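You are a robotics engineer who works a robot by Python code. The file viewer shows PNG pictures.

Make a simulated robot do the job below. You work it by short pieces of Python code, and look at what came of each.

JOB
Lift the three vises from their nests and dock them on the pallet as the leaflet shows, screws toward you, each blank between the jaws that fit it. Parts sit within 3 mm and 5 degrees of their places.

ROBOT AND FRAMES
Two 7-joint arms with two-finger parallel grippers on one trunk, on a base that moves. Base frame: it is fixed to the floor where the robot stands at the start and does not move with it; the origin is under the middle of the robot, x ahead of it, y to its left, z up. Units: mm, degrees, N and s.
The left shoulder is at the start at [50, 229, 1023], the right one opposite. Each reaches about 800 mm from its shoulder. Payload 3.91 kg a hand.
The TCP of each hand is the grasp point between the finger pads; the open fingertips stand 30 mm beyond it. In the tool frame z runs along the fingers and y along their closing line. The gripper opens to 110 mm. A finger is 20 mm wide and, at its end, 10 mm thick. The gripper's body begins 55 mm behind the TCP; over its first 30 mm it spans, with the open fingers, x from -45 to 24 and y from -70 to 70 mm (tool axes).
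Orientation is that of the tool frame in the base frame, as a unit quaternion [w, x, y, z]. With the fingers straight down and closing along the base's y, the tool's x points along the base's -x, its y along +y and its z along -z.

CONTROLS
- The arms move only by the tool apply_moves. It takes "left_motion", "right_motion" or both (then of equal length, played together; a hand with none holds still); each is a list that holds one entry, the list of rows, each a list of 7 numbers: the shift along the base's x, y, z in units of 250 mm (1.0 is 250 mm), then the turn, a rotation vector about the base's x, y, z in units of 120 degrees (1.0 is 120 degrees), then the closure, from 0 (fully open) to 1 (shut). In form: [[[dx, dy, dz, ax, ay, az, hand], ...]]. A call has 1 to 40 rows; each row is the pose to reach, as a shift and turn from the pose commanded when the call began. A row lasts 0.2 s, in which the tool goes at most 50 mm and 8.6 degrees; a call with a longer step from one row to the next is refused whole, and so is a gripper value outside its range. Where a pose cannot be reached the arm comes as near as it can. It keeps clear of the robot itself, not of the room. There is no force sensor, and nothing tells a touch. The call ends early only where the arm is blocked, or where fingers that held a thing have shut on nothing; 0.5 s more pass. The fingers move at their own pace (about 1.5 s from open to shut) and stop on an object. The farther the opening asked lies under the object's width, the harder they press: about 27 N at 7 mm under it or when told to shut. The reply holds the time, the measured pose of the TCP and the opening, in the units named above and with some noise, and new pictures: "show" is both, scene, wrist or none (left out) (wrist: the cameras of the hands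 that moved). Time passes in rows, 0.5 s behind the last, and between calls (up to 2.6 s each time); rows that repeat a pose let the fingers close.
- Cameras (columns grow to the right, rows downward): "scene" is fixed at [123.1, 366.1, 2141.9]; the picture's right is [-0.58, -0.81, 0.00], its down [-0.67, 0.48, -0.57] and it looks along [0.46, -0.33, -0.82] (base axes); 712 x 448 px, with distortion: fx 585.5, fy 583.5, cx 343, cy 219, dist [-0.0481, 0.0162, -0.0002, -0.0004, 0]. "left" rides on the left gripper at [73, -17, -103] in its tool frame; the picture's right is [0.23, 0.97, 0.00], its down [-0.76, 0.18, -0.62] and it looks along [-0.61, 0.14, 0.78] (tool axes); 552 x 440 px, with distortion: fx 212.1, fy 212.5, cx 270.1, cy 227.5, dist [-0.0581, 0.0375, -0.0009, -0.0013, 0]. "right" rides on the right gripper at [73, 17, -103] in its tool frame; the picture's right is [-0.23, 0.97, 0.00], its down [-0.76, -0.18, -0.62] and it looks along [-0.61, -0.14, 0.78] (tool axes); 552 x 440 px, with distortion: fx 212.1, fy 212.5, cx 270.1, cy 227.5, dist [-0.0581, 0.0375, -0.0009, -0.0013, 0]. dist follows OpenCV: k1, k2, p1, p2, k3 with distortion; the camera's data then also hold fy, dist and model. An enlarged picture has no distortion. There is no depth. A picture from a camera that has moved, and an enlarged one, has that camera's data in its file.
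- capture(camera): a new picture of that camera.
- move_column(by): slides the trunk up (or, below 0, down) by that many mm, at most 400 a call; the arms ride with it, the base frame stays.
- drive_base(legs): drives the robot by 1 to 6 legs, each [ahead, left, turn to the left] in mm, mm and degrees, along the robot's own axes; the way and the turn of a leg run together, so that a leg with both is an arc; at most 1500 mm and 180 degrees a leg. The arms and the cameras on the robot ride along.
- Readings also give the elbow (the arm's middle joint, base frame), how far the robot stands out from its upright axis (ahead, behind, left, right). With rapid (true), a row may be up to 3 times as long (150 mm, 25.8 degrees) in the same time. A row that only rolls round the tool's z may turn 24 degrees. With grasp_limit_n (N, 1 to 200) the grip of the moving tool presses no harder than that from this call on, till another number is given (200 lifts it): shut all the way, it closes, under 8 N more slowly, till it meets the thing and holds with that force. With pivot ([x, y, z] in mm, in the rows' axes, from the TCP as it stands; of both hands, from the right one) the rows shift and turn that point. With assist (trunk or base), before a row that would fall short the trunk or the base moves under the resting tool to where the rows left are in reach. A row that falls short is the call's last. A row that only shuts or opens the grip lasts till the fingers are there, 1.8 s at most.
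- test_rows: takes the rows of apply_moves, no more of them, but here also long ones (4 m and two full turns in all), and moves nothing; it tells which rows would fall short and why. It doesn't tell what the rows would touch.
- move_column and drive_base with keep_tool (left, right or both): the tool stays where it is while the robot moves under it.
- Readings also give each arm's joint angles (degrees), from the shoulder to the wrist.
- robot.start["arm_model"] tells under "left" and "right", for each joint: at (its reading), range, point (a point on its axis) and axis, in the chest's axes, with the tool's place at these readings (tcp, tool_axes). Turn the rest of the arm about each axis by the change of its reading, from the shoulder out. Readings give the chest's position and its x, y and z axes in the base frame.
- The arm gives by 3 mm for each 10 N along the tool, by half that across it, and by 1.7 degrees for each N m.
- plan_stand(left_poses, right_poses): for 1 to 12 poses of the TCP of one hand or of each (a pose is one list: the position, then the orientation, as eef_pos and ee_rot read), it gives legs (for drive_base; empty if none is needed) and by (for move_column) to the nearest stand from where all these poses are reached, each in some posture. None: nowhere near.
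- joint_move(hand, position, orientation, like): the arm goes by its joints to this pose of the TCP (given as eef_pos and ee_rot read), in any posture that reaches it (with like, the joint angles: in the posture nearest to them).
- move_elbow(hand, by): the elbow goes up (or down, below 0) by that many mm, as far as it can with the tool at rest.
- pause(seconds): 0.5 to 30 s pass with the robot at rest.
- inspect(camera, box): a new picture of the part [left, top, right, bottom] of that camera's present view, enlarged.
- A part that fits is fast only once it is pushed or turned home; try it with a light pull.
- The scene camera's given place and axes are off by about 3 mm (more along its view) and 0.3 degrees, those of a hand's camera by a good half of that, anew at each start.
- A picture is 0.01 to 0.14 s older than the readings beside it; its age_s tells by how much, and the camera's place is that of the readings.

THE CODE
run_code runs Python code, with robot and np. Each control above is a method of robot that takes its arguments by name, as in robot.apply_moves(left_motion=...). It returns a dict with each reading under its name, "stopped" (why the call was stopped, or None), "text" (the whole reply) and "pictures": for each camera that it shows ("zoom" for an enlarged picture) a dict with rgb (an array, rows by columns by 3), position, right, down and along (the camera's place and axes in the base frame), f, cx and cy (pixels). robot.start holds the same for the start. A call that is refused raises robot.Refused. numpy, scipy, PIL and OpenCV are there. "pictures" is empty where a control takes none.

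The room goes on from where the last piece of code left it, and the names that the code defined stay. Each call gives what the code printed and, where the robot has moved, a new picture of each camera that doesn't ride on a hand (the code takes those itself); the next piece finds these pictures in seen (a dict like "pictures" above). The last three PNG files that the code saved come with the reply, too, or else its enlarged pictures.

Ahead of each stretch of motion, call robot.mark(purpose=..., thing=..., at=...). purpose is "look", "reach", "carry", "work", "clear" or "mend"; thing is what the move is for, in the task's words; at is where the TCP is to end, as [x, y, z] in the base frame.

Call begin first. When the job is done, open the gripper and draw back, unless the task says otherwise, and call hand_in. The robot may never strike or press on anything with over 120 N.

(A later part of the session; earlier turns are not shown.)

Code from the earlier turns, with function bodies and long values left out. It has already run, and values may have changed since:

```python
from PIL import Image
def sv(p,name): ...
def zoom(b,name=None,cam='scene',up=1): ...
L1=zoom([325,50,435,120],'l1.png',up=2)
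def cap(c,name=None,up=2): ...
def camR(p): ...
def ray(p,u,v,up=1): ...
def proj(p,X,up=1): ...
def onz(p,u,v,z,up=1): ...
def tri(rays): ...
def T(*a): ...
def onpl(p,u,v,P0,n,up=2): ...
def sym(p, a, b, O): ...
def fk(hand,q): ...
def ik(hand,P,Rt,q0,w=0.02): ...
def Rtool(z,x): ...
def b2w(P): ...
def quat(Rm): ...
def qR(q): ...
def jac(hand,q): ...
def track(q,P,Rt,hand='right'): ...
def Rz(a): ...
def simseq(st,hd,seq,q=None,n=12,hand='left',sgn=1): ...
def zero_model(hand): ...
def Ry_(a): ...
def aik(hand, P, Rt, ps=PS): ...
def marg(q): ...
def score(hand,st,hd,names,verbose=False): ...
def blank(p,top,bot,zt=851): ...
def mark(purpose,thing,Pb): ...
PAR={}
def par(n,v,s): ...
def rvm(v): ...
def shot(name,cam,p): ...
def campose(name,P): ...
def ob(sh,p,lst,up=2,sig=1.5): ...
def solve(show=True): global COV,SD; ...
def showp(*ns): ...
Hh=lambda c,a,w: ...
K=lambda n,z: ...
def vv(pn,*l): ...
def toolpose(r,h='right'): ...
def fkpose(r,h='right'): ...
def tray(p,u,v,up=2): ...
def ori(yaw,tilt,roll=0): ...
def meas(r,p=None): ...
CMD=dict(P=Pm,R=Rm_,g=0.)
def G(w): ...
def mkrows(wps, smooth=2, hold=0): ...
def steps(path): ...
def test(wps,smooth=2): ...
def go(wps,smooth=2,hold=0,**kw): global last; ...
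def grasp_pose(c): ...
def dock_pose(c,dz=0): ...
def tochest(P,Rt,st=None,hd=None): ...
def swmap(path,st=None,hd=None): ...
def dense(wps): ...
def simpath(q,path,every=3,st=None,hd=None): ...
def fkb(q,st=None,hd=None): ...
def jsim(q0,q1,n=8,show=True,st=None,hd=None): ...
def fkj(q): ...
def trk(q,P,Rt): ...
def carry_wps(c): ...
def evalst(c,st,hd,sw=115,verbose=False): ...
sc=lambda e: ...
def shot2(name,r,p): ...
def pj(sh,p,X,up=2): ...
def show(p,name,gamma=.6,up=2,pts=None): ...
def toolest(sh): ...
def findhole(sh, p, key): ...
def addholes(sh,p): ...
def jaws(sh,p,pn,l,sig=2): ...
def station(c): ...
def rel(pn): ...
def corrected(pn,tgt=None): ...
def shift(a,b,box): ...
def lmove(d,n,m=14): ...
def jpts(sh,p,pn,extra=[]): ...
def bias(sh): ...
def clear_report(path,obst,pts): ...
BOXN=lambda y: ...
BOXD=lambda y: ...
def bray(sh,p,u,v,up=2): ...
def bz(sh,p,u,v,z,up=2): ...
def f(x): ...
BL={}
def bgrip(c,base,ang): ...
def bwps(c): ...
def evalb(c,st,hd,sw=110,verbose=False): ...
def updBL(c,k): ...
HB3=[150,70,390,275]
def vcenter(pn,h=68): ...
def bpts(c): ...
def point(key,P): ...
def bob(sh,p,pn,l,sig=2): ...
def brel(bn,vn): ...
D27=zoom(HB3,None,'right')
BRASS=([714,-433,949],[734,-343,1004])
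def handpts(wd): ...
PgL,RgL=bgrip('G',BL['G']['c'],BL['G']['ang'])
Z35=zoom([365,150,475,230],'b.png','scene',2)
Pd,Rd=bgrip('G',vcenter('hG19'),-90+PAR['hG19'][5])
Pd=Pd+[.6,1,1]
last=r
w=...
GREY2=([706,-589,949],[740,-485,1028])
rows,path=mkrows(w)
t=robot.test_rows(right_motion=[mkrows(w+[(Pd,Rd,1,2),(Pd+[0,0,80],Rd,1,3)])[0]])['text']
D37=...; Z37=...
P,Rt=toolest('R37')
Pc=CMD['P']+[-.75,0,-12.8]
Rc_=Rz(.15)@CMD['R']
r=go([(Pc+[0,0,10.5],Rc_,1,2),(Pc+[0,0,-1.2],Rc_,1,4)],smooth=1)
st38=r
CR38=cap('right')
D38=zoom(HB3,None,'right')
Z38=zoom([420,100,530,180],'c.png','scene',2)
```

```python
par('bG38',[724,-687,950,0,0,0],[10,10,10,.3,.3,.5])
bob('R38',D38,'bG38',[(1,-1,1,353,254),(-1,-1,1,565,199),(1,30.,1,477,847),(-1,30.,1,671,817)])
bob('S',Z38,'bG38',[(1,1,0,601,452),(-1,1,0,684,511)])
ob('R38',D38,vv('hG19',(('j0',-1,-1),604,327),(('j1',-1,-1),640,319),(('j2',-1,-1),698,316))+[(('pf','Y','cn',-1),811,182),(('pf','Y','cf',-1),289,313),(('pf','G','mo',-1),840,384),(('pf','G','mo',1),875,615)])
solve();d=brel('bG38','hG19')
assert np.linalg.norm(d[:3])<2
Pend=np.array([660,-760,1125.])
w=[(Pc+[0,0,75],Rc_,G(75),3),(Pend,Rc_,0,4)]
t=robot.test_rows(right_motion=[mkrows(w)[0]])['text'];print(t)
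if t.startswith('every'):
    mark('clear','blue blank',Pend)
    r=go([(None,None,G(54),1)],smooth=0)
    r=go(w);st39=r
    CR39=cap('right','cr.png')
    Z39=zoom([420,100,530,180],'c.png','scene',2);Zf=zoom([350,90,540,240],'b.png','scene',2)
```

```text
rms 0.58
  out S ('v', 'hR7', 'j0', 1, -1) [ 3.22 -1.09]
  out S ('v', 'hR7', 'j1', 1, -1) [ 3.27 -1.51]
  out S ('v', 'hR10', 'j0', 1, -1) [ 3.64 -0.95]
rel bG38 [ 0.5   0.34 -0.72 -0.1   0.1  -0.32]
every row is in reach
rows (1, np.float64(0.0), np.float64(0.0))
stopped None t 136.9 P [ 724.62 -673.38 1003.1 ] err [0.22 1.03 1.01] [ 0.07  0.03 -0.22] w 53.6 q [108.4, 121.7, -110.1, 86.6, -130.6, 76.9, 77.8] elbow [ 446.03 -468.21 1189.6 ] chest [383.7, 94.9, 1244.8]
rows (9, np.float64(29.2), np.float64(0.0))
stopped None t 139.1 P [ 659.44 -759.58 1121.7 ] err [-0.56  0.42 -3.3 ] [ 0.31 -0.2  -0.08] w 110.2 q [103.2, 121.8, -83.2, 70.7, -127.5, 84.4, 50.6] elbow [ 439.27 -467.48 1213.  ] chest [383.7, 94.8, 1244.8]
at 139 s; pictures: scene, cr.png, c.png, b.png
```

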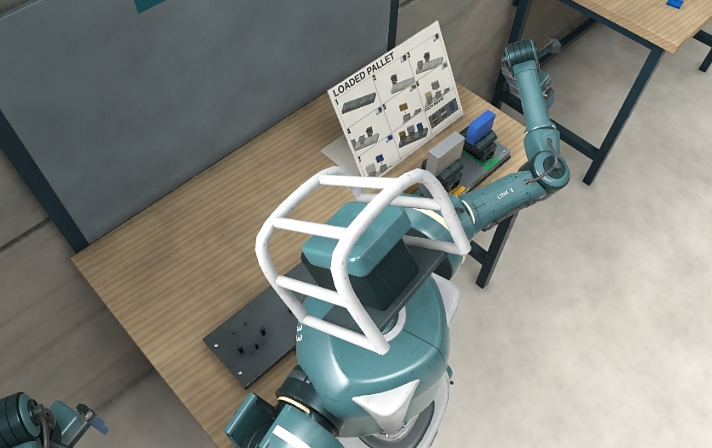

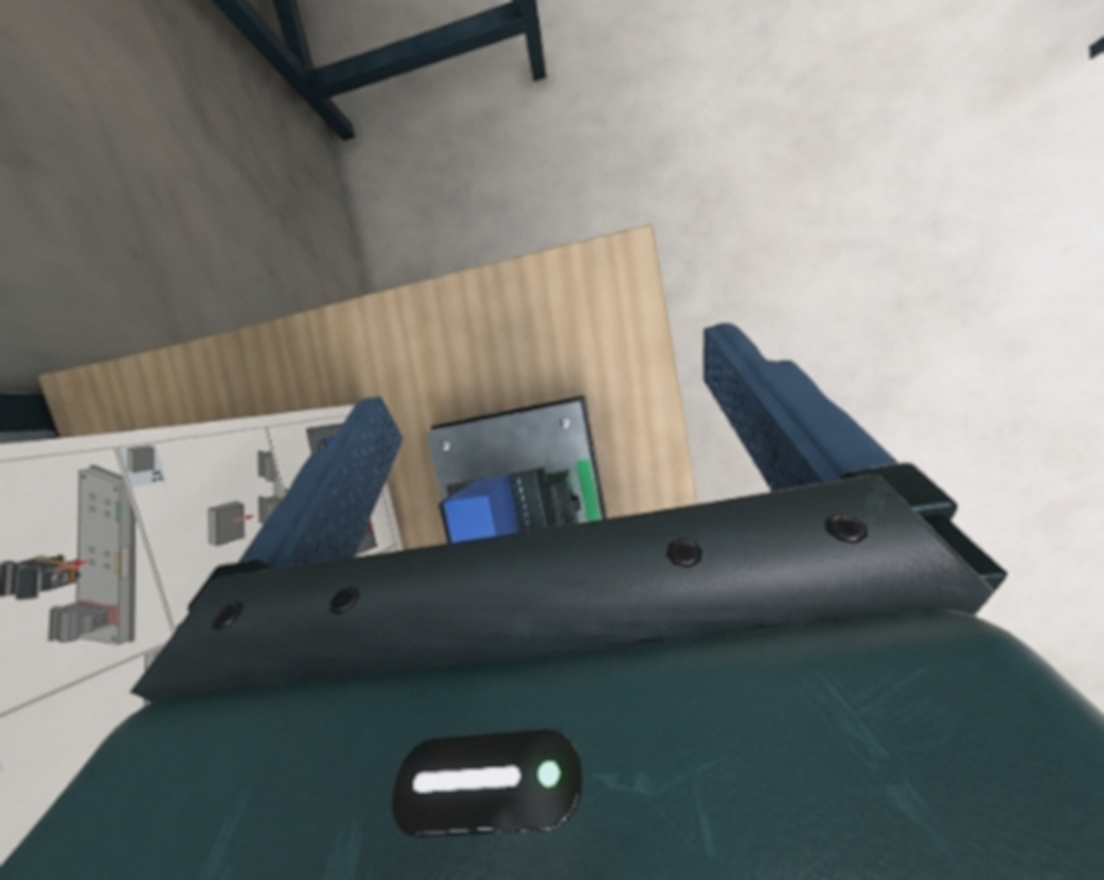

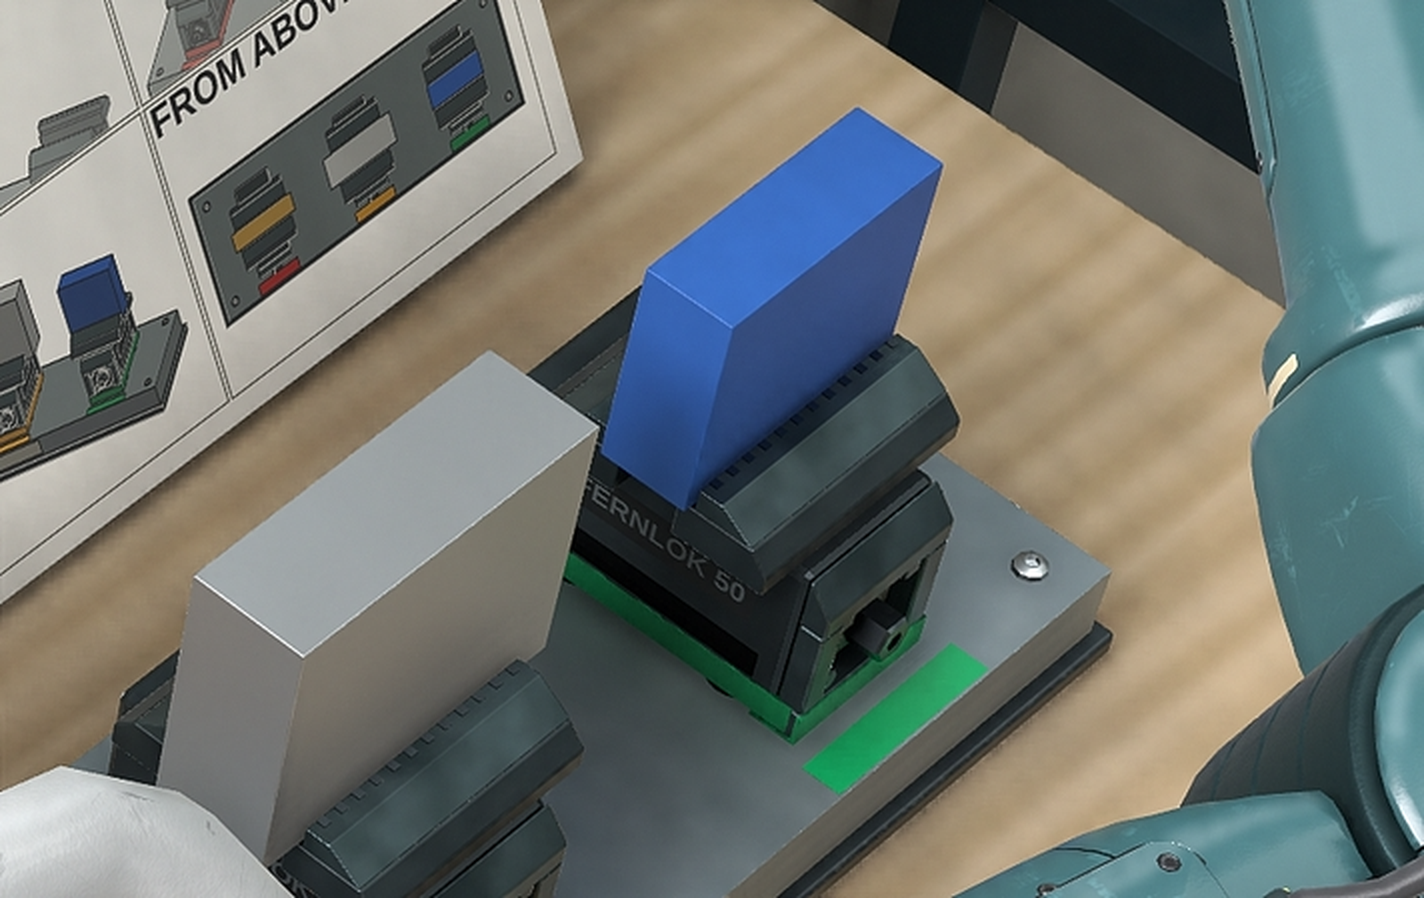

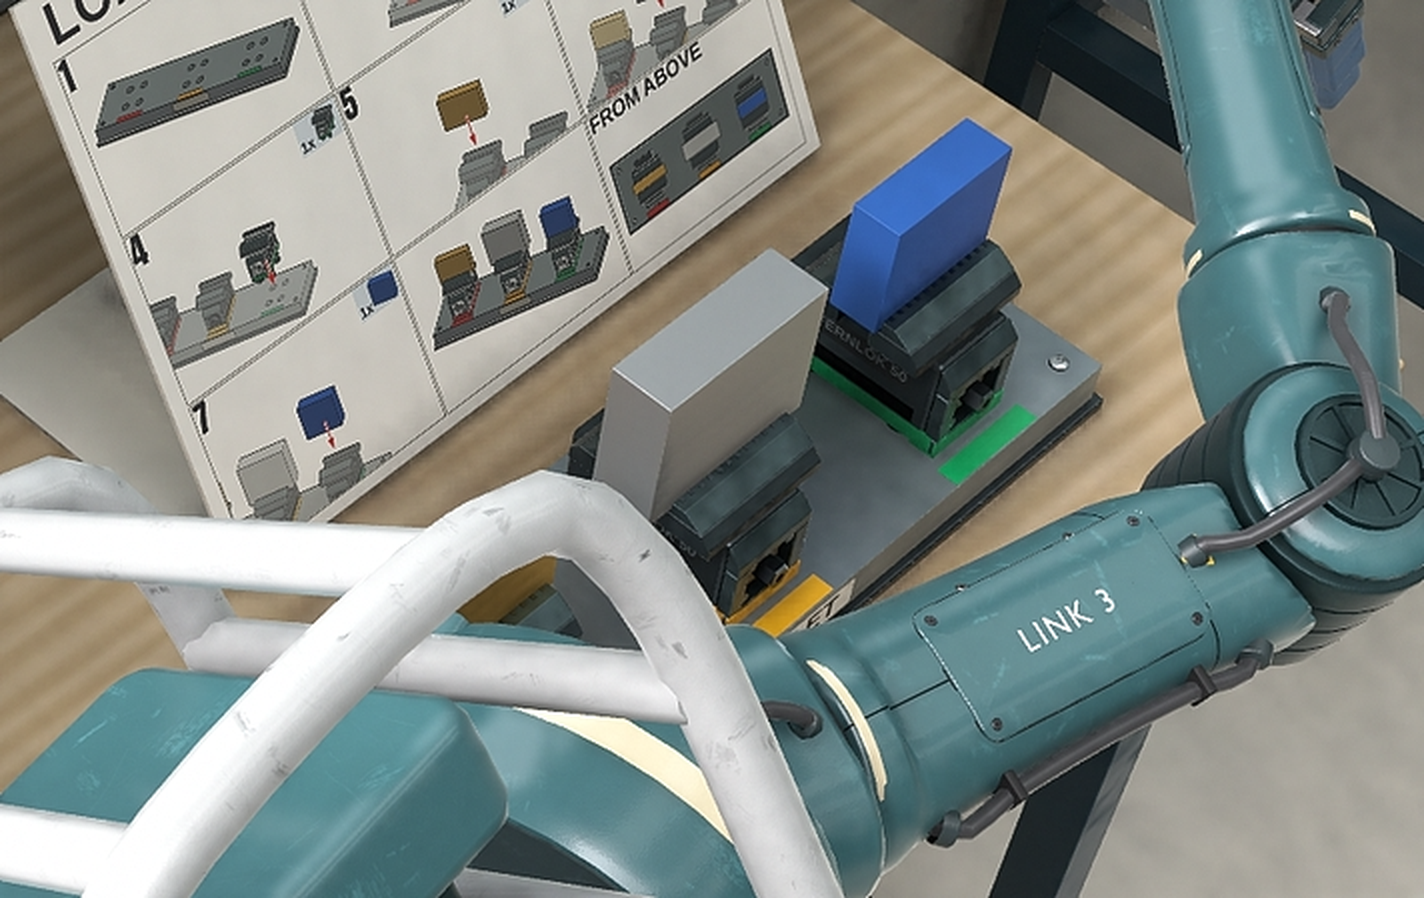

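```python
Z40=zoom([365,150,475,230],None,'scene')
Image.fromarray(np.hstack([Z35['rgb'][60:340,170:470],Z40['rgb'][60:340,170:470]])).resize((1500,700),Image.BICUBIC).save('a.png')
Lf=zoom([325,50,435,120],None,'scene');print('leaflet',shift(L1,Lf,(60,60,400,300)),'blue',shift(Z38,Z39,(300,200,370,270)),'grey',shift(Z37,Z39,(90,170,290,350)))
for n in ('hR10','hY16','hG19'): rel(n)
for n in ('bR35','bY35','bG38'): print(n,PAR[n]-np.r_[station(n[1])+[0,0,68],0,0,PAR['pal'][3]])
```

```text
leaflet [-0. -0.  1.] blue [0.01 0.   0.99] grey [ 0.02 -0.04  0.86]
rel hR10 [ 0.22  0.08 -0.07 -0.04 -0.03  0.08]
rel hY16 [-1.07  0.69  0.36  0.01  0.04 -0.03]
rel hG19 [ 0.02  0.17 -0.02 -0.15  0.18 -0.15]
bR35 [ 0.34  0.3   0.39  0.02 -0.01  0.03]
bY35 [-1.05  1.61  1.48 -0.04  0.01 -0.26]
bG38 [ 1.12  0.68 -0.75 -0.1   0.1  -0.47]
at 139 s; pictures: a.png
```

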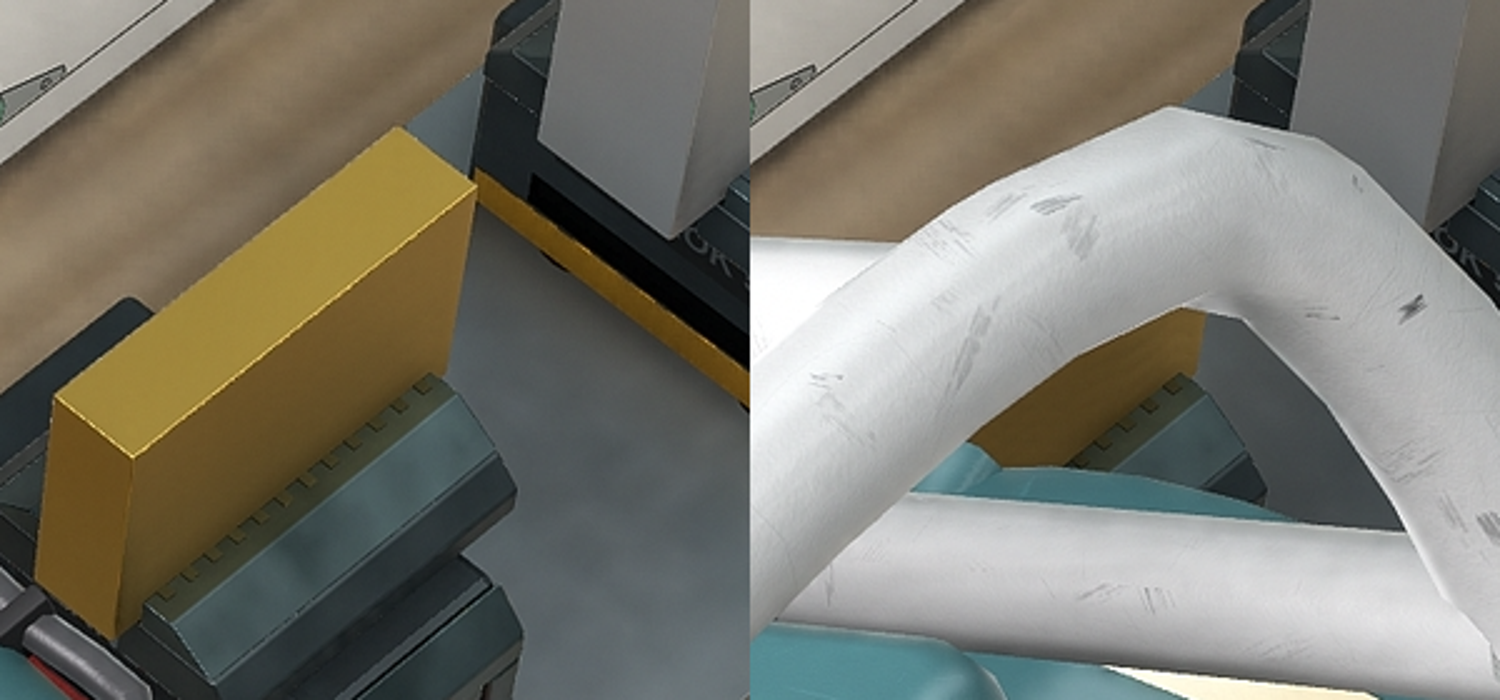

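Request:
hand_in()

```text
Handed in.
```

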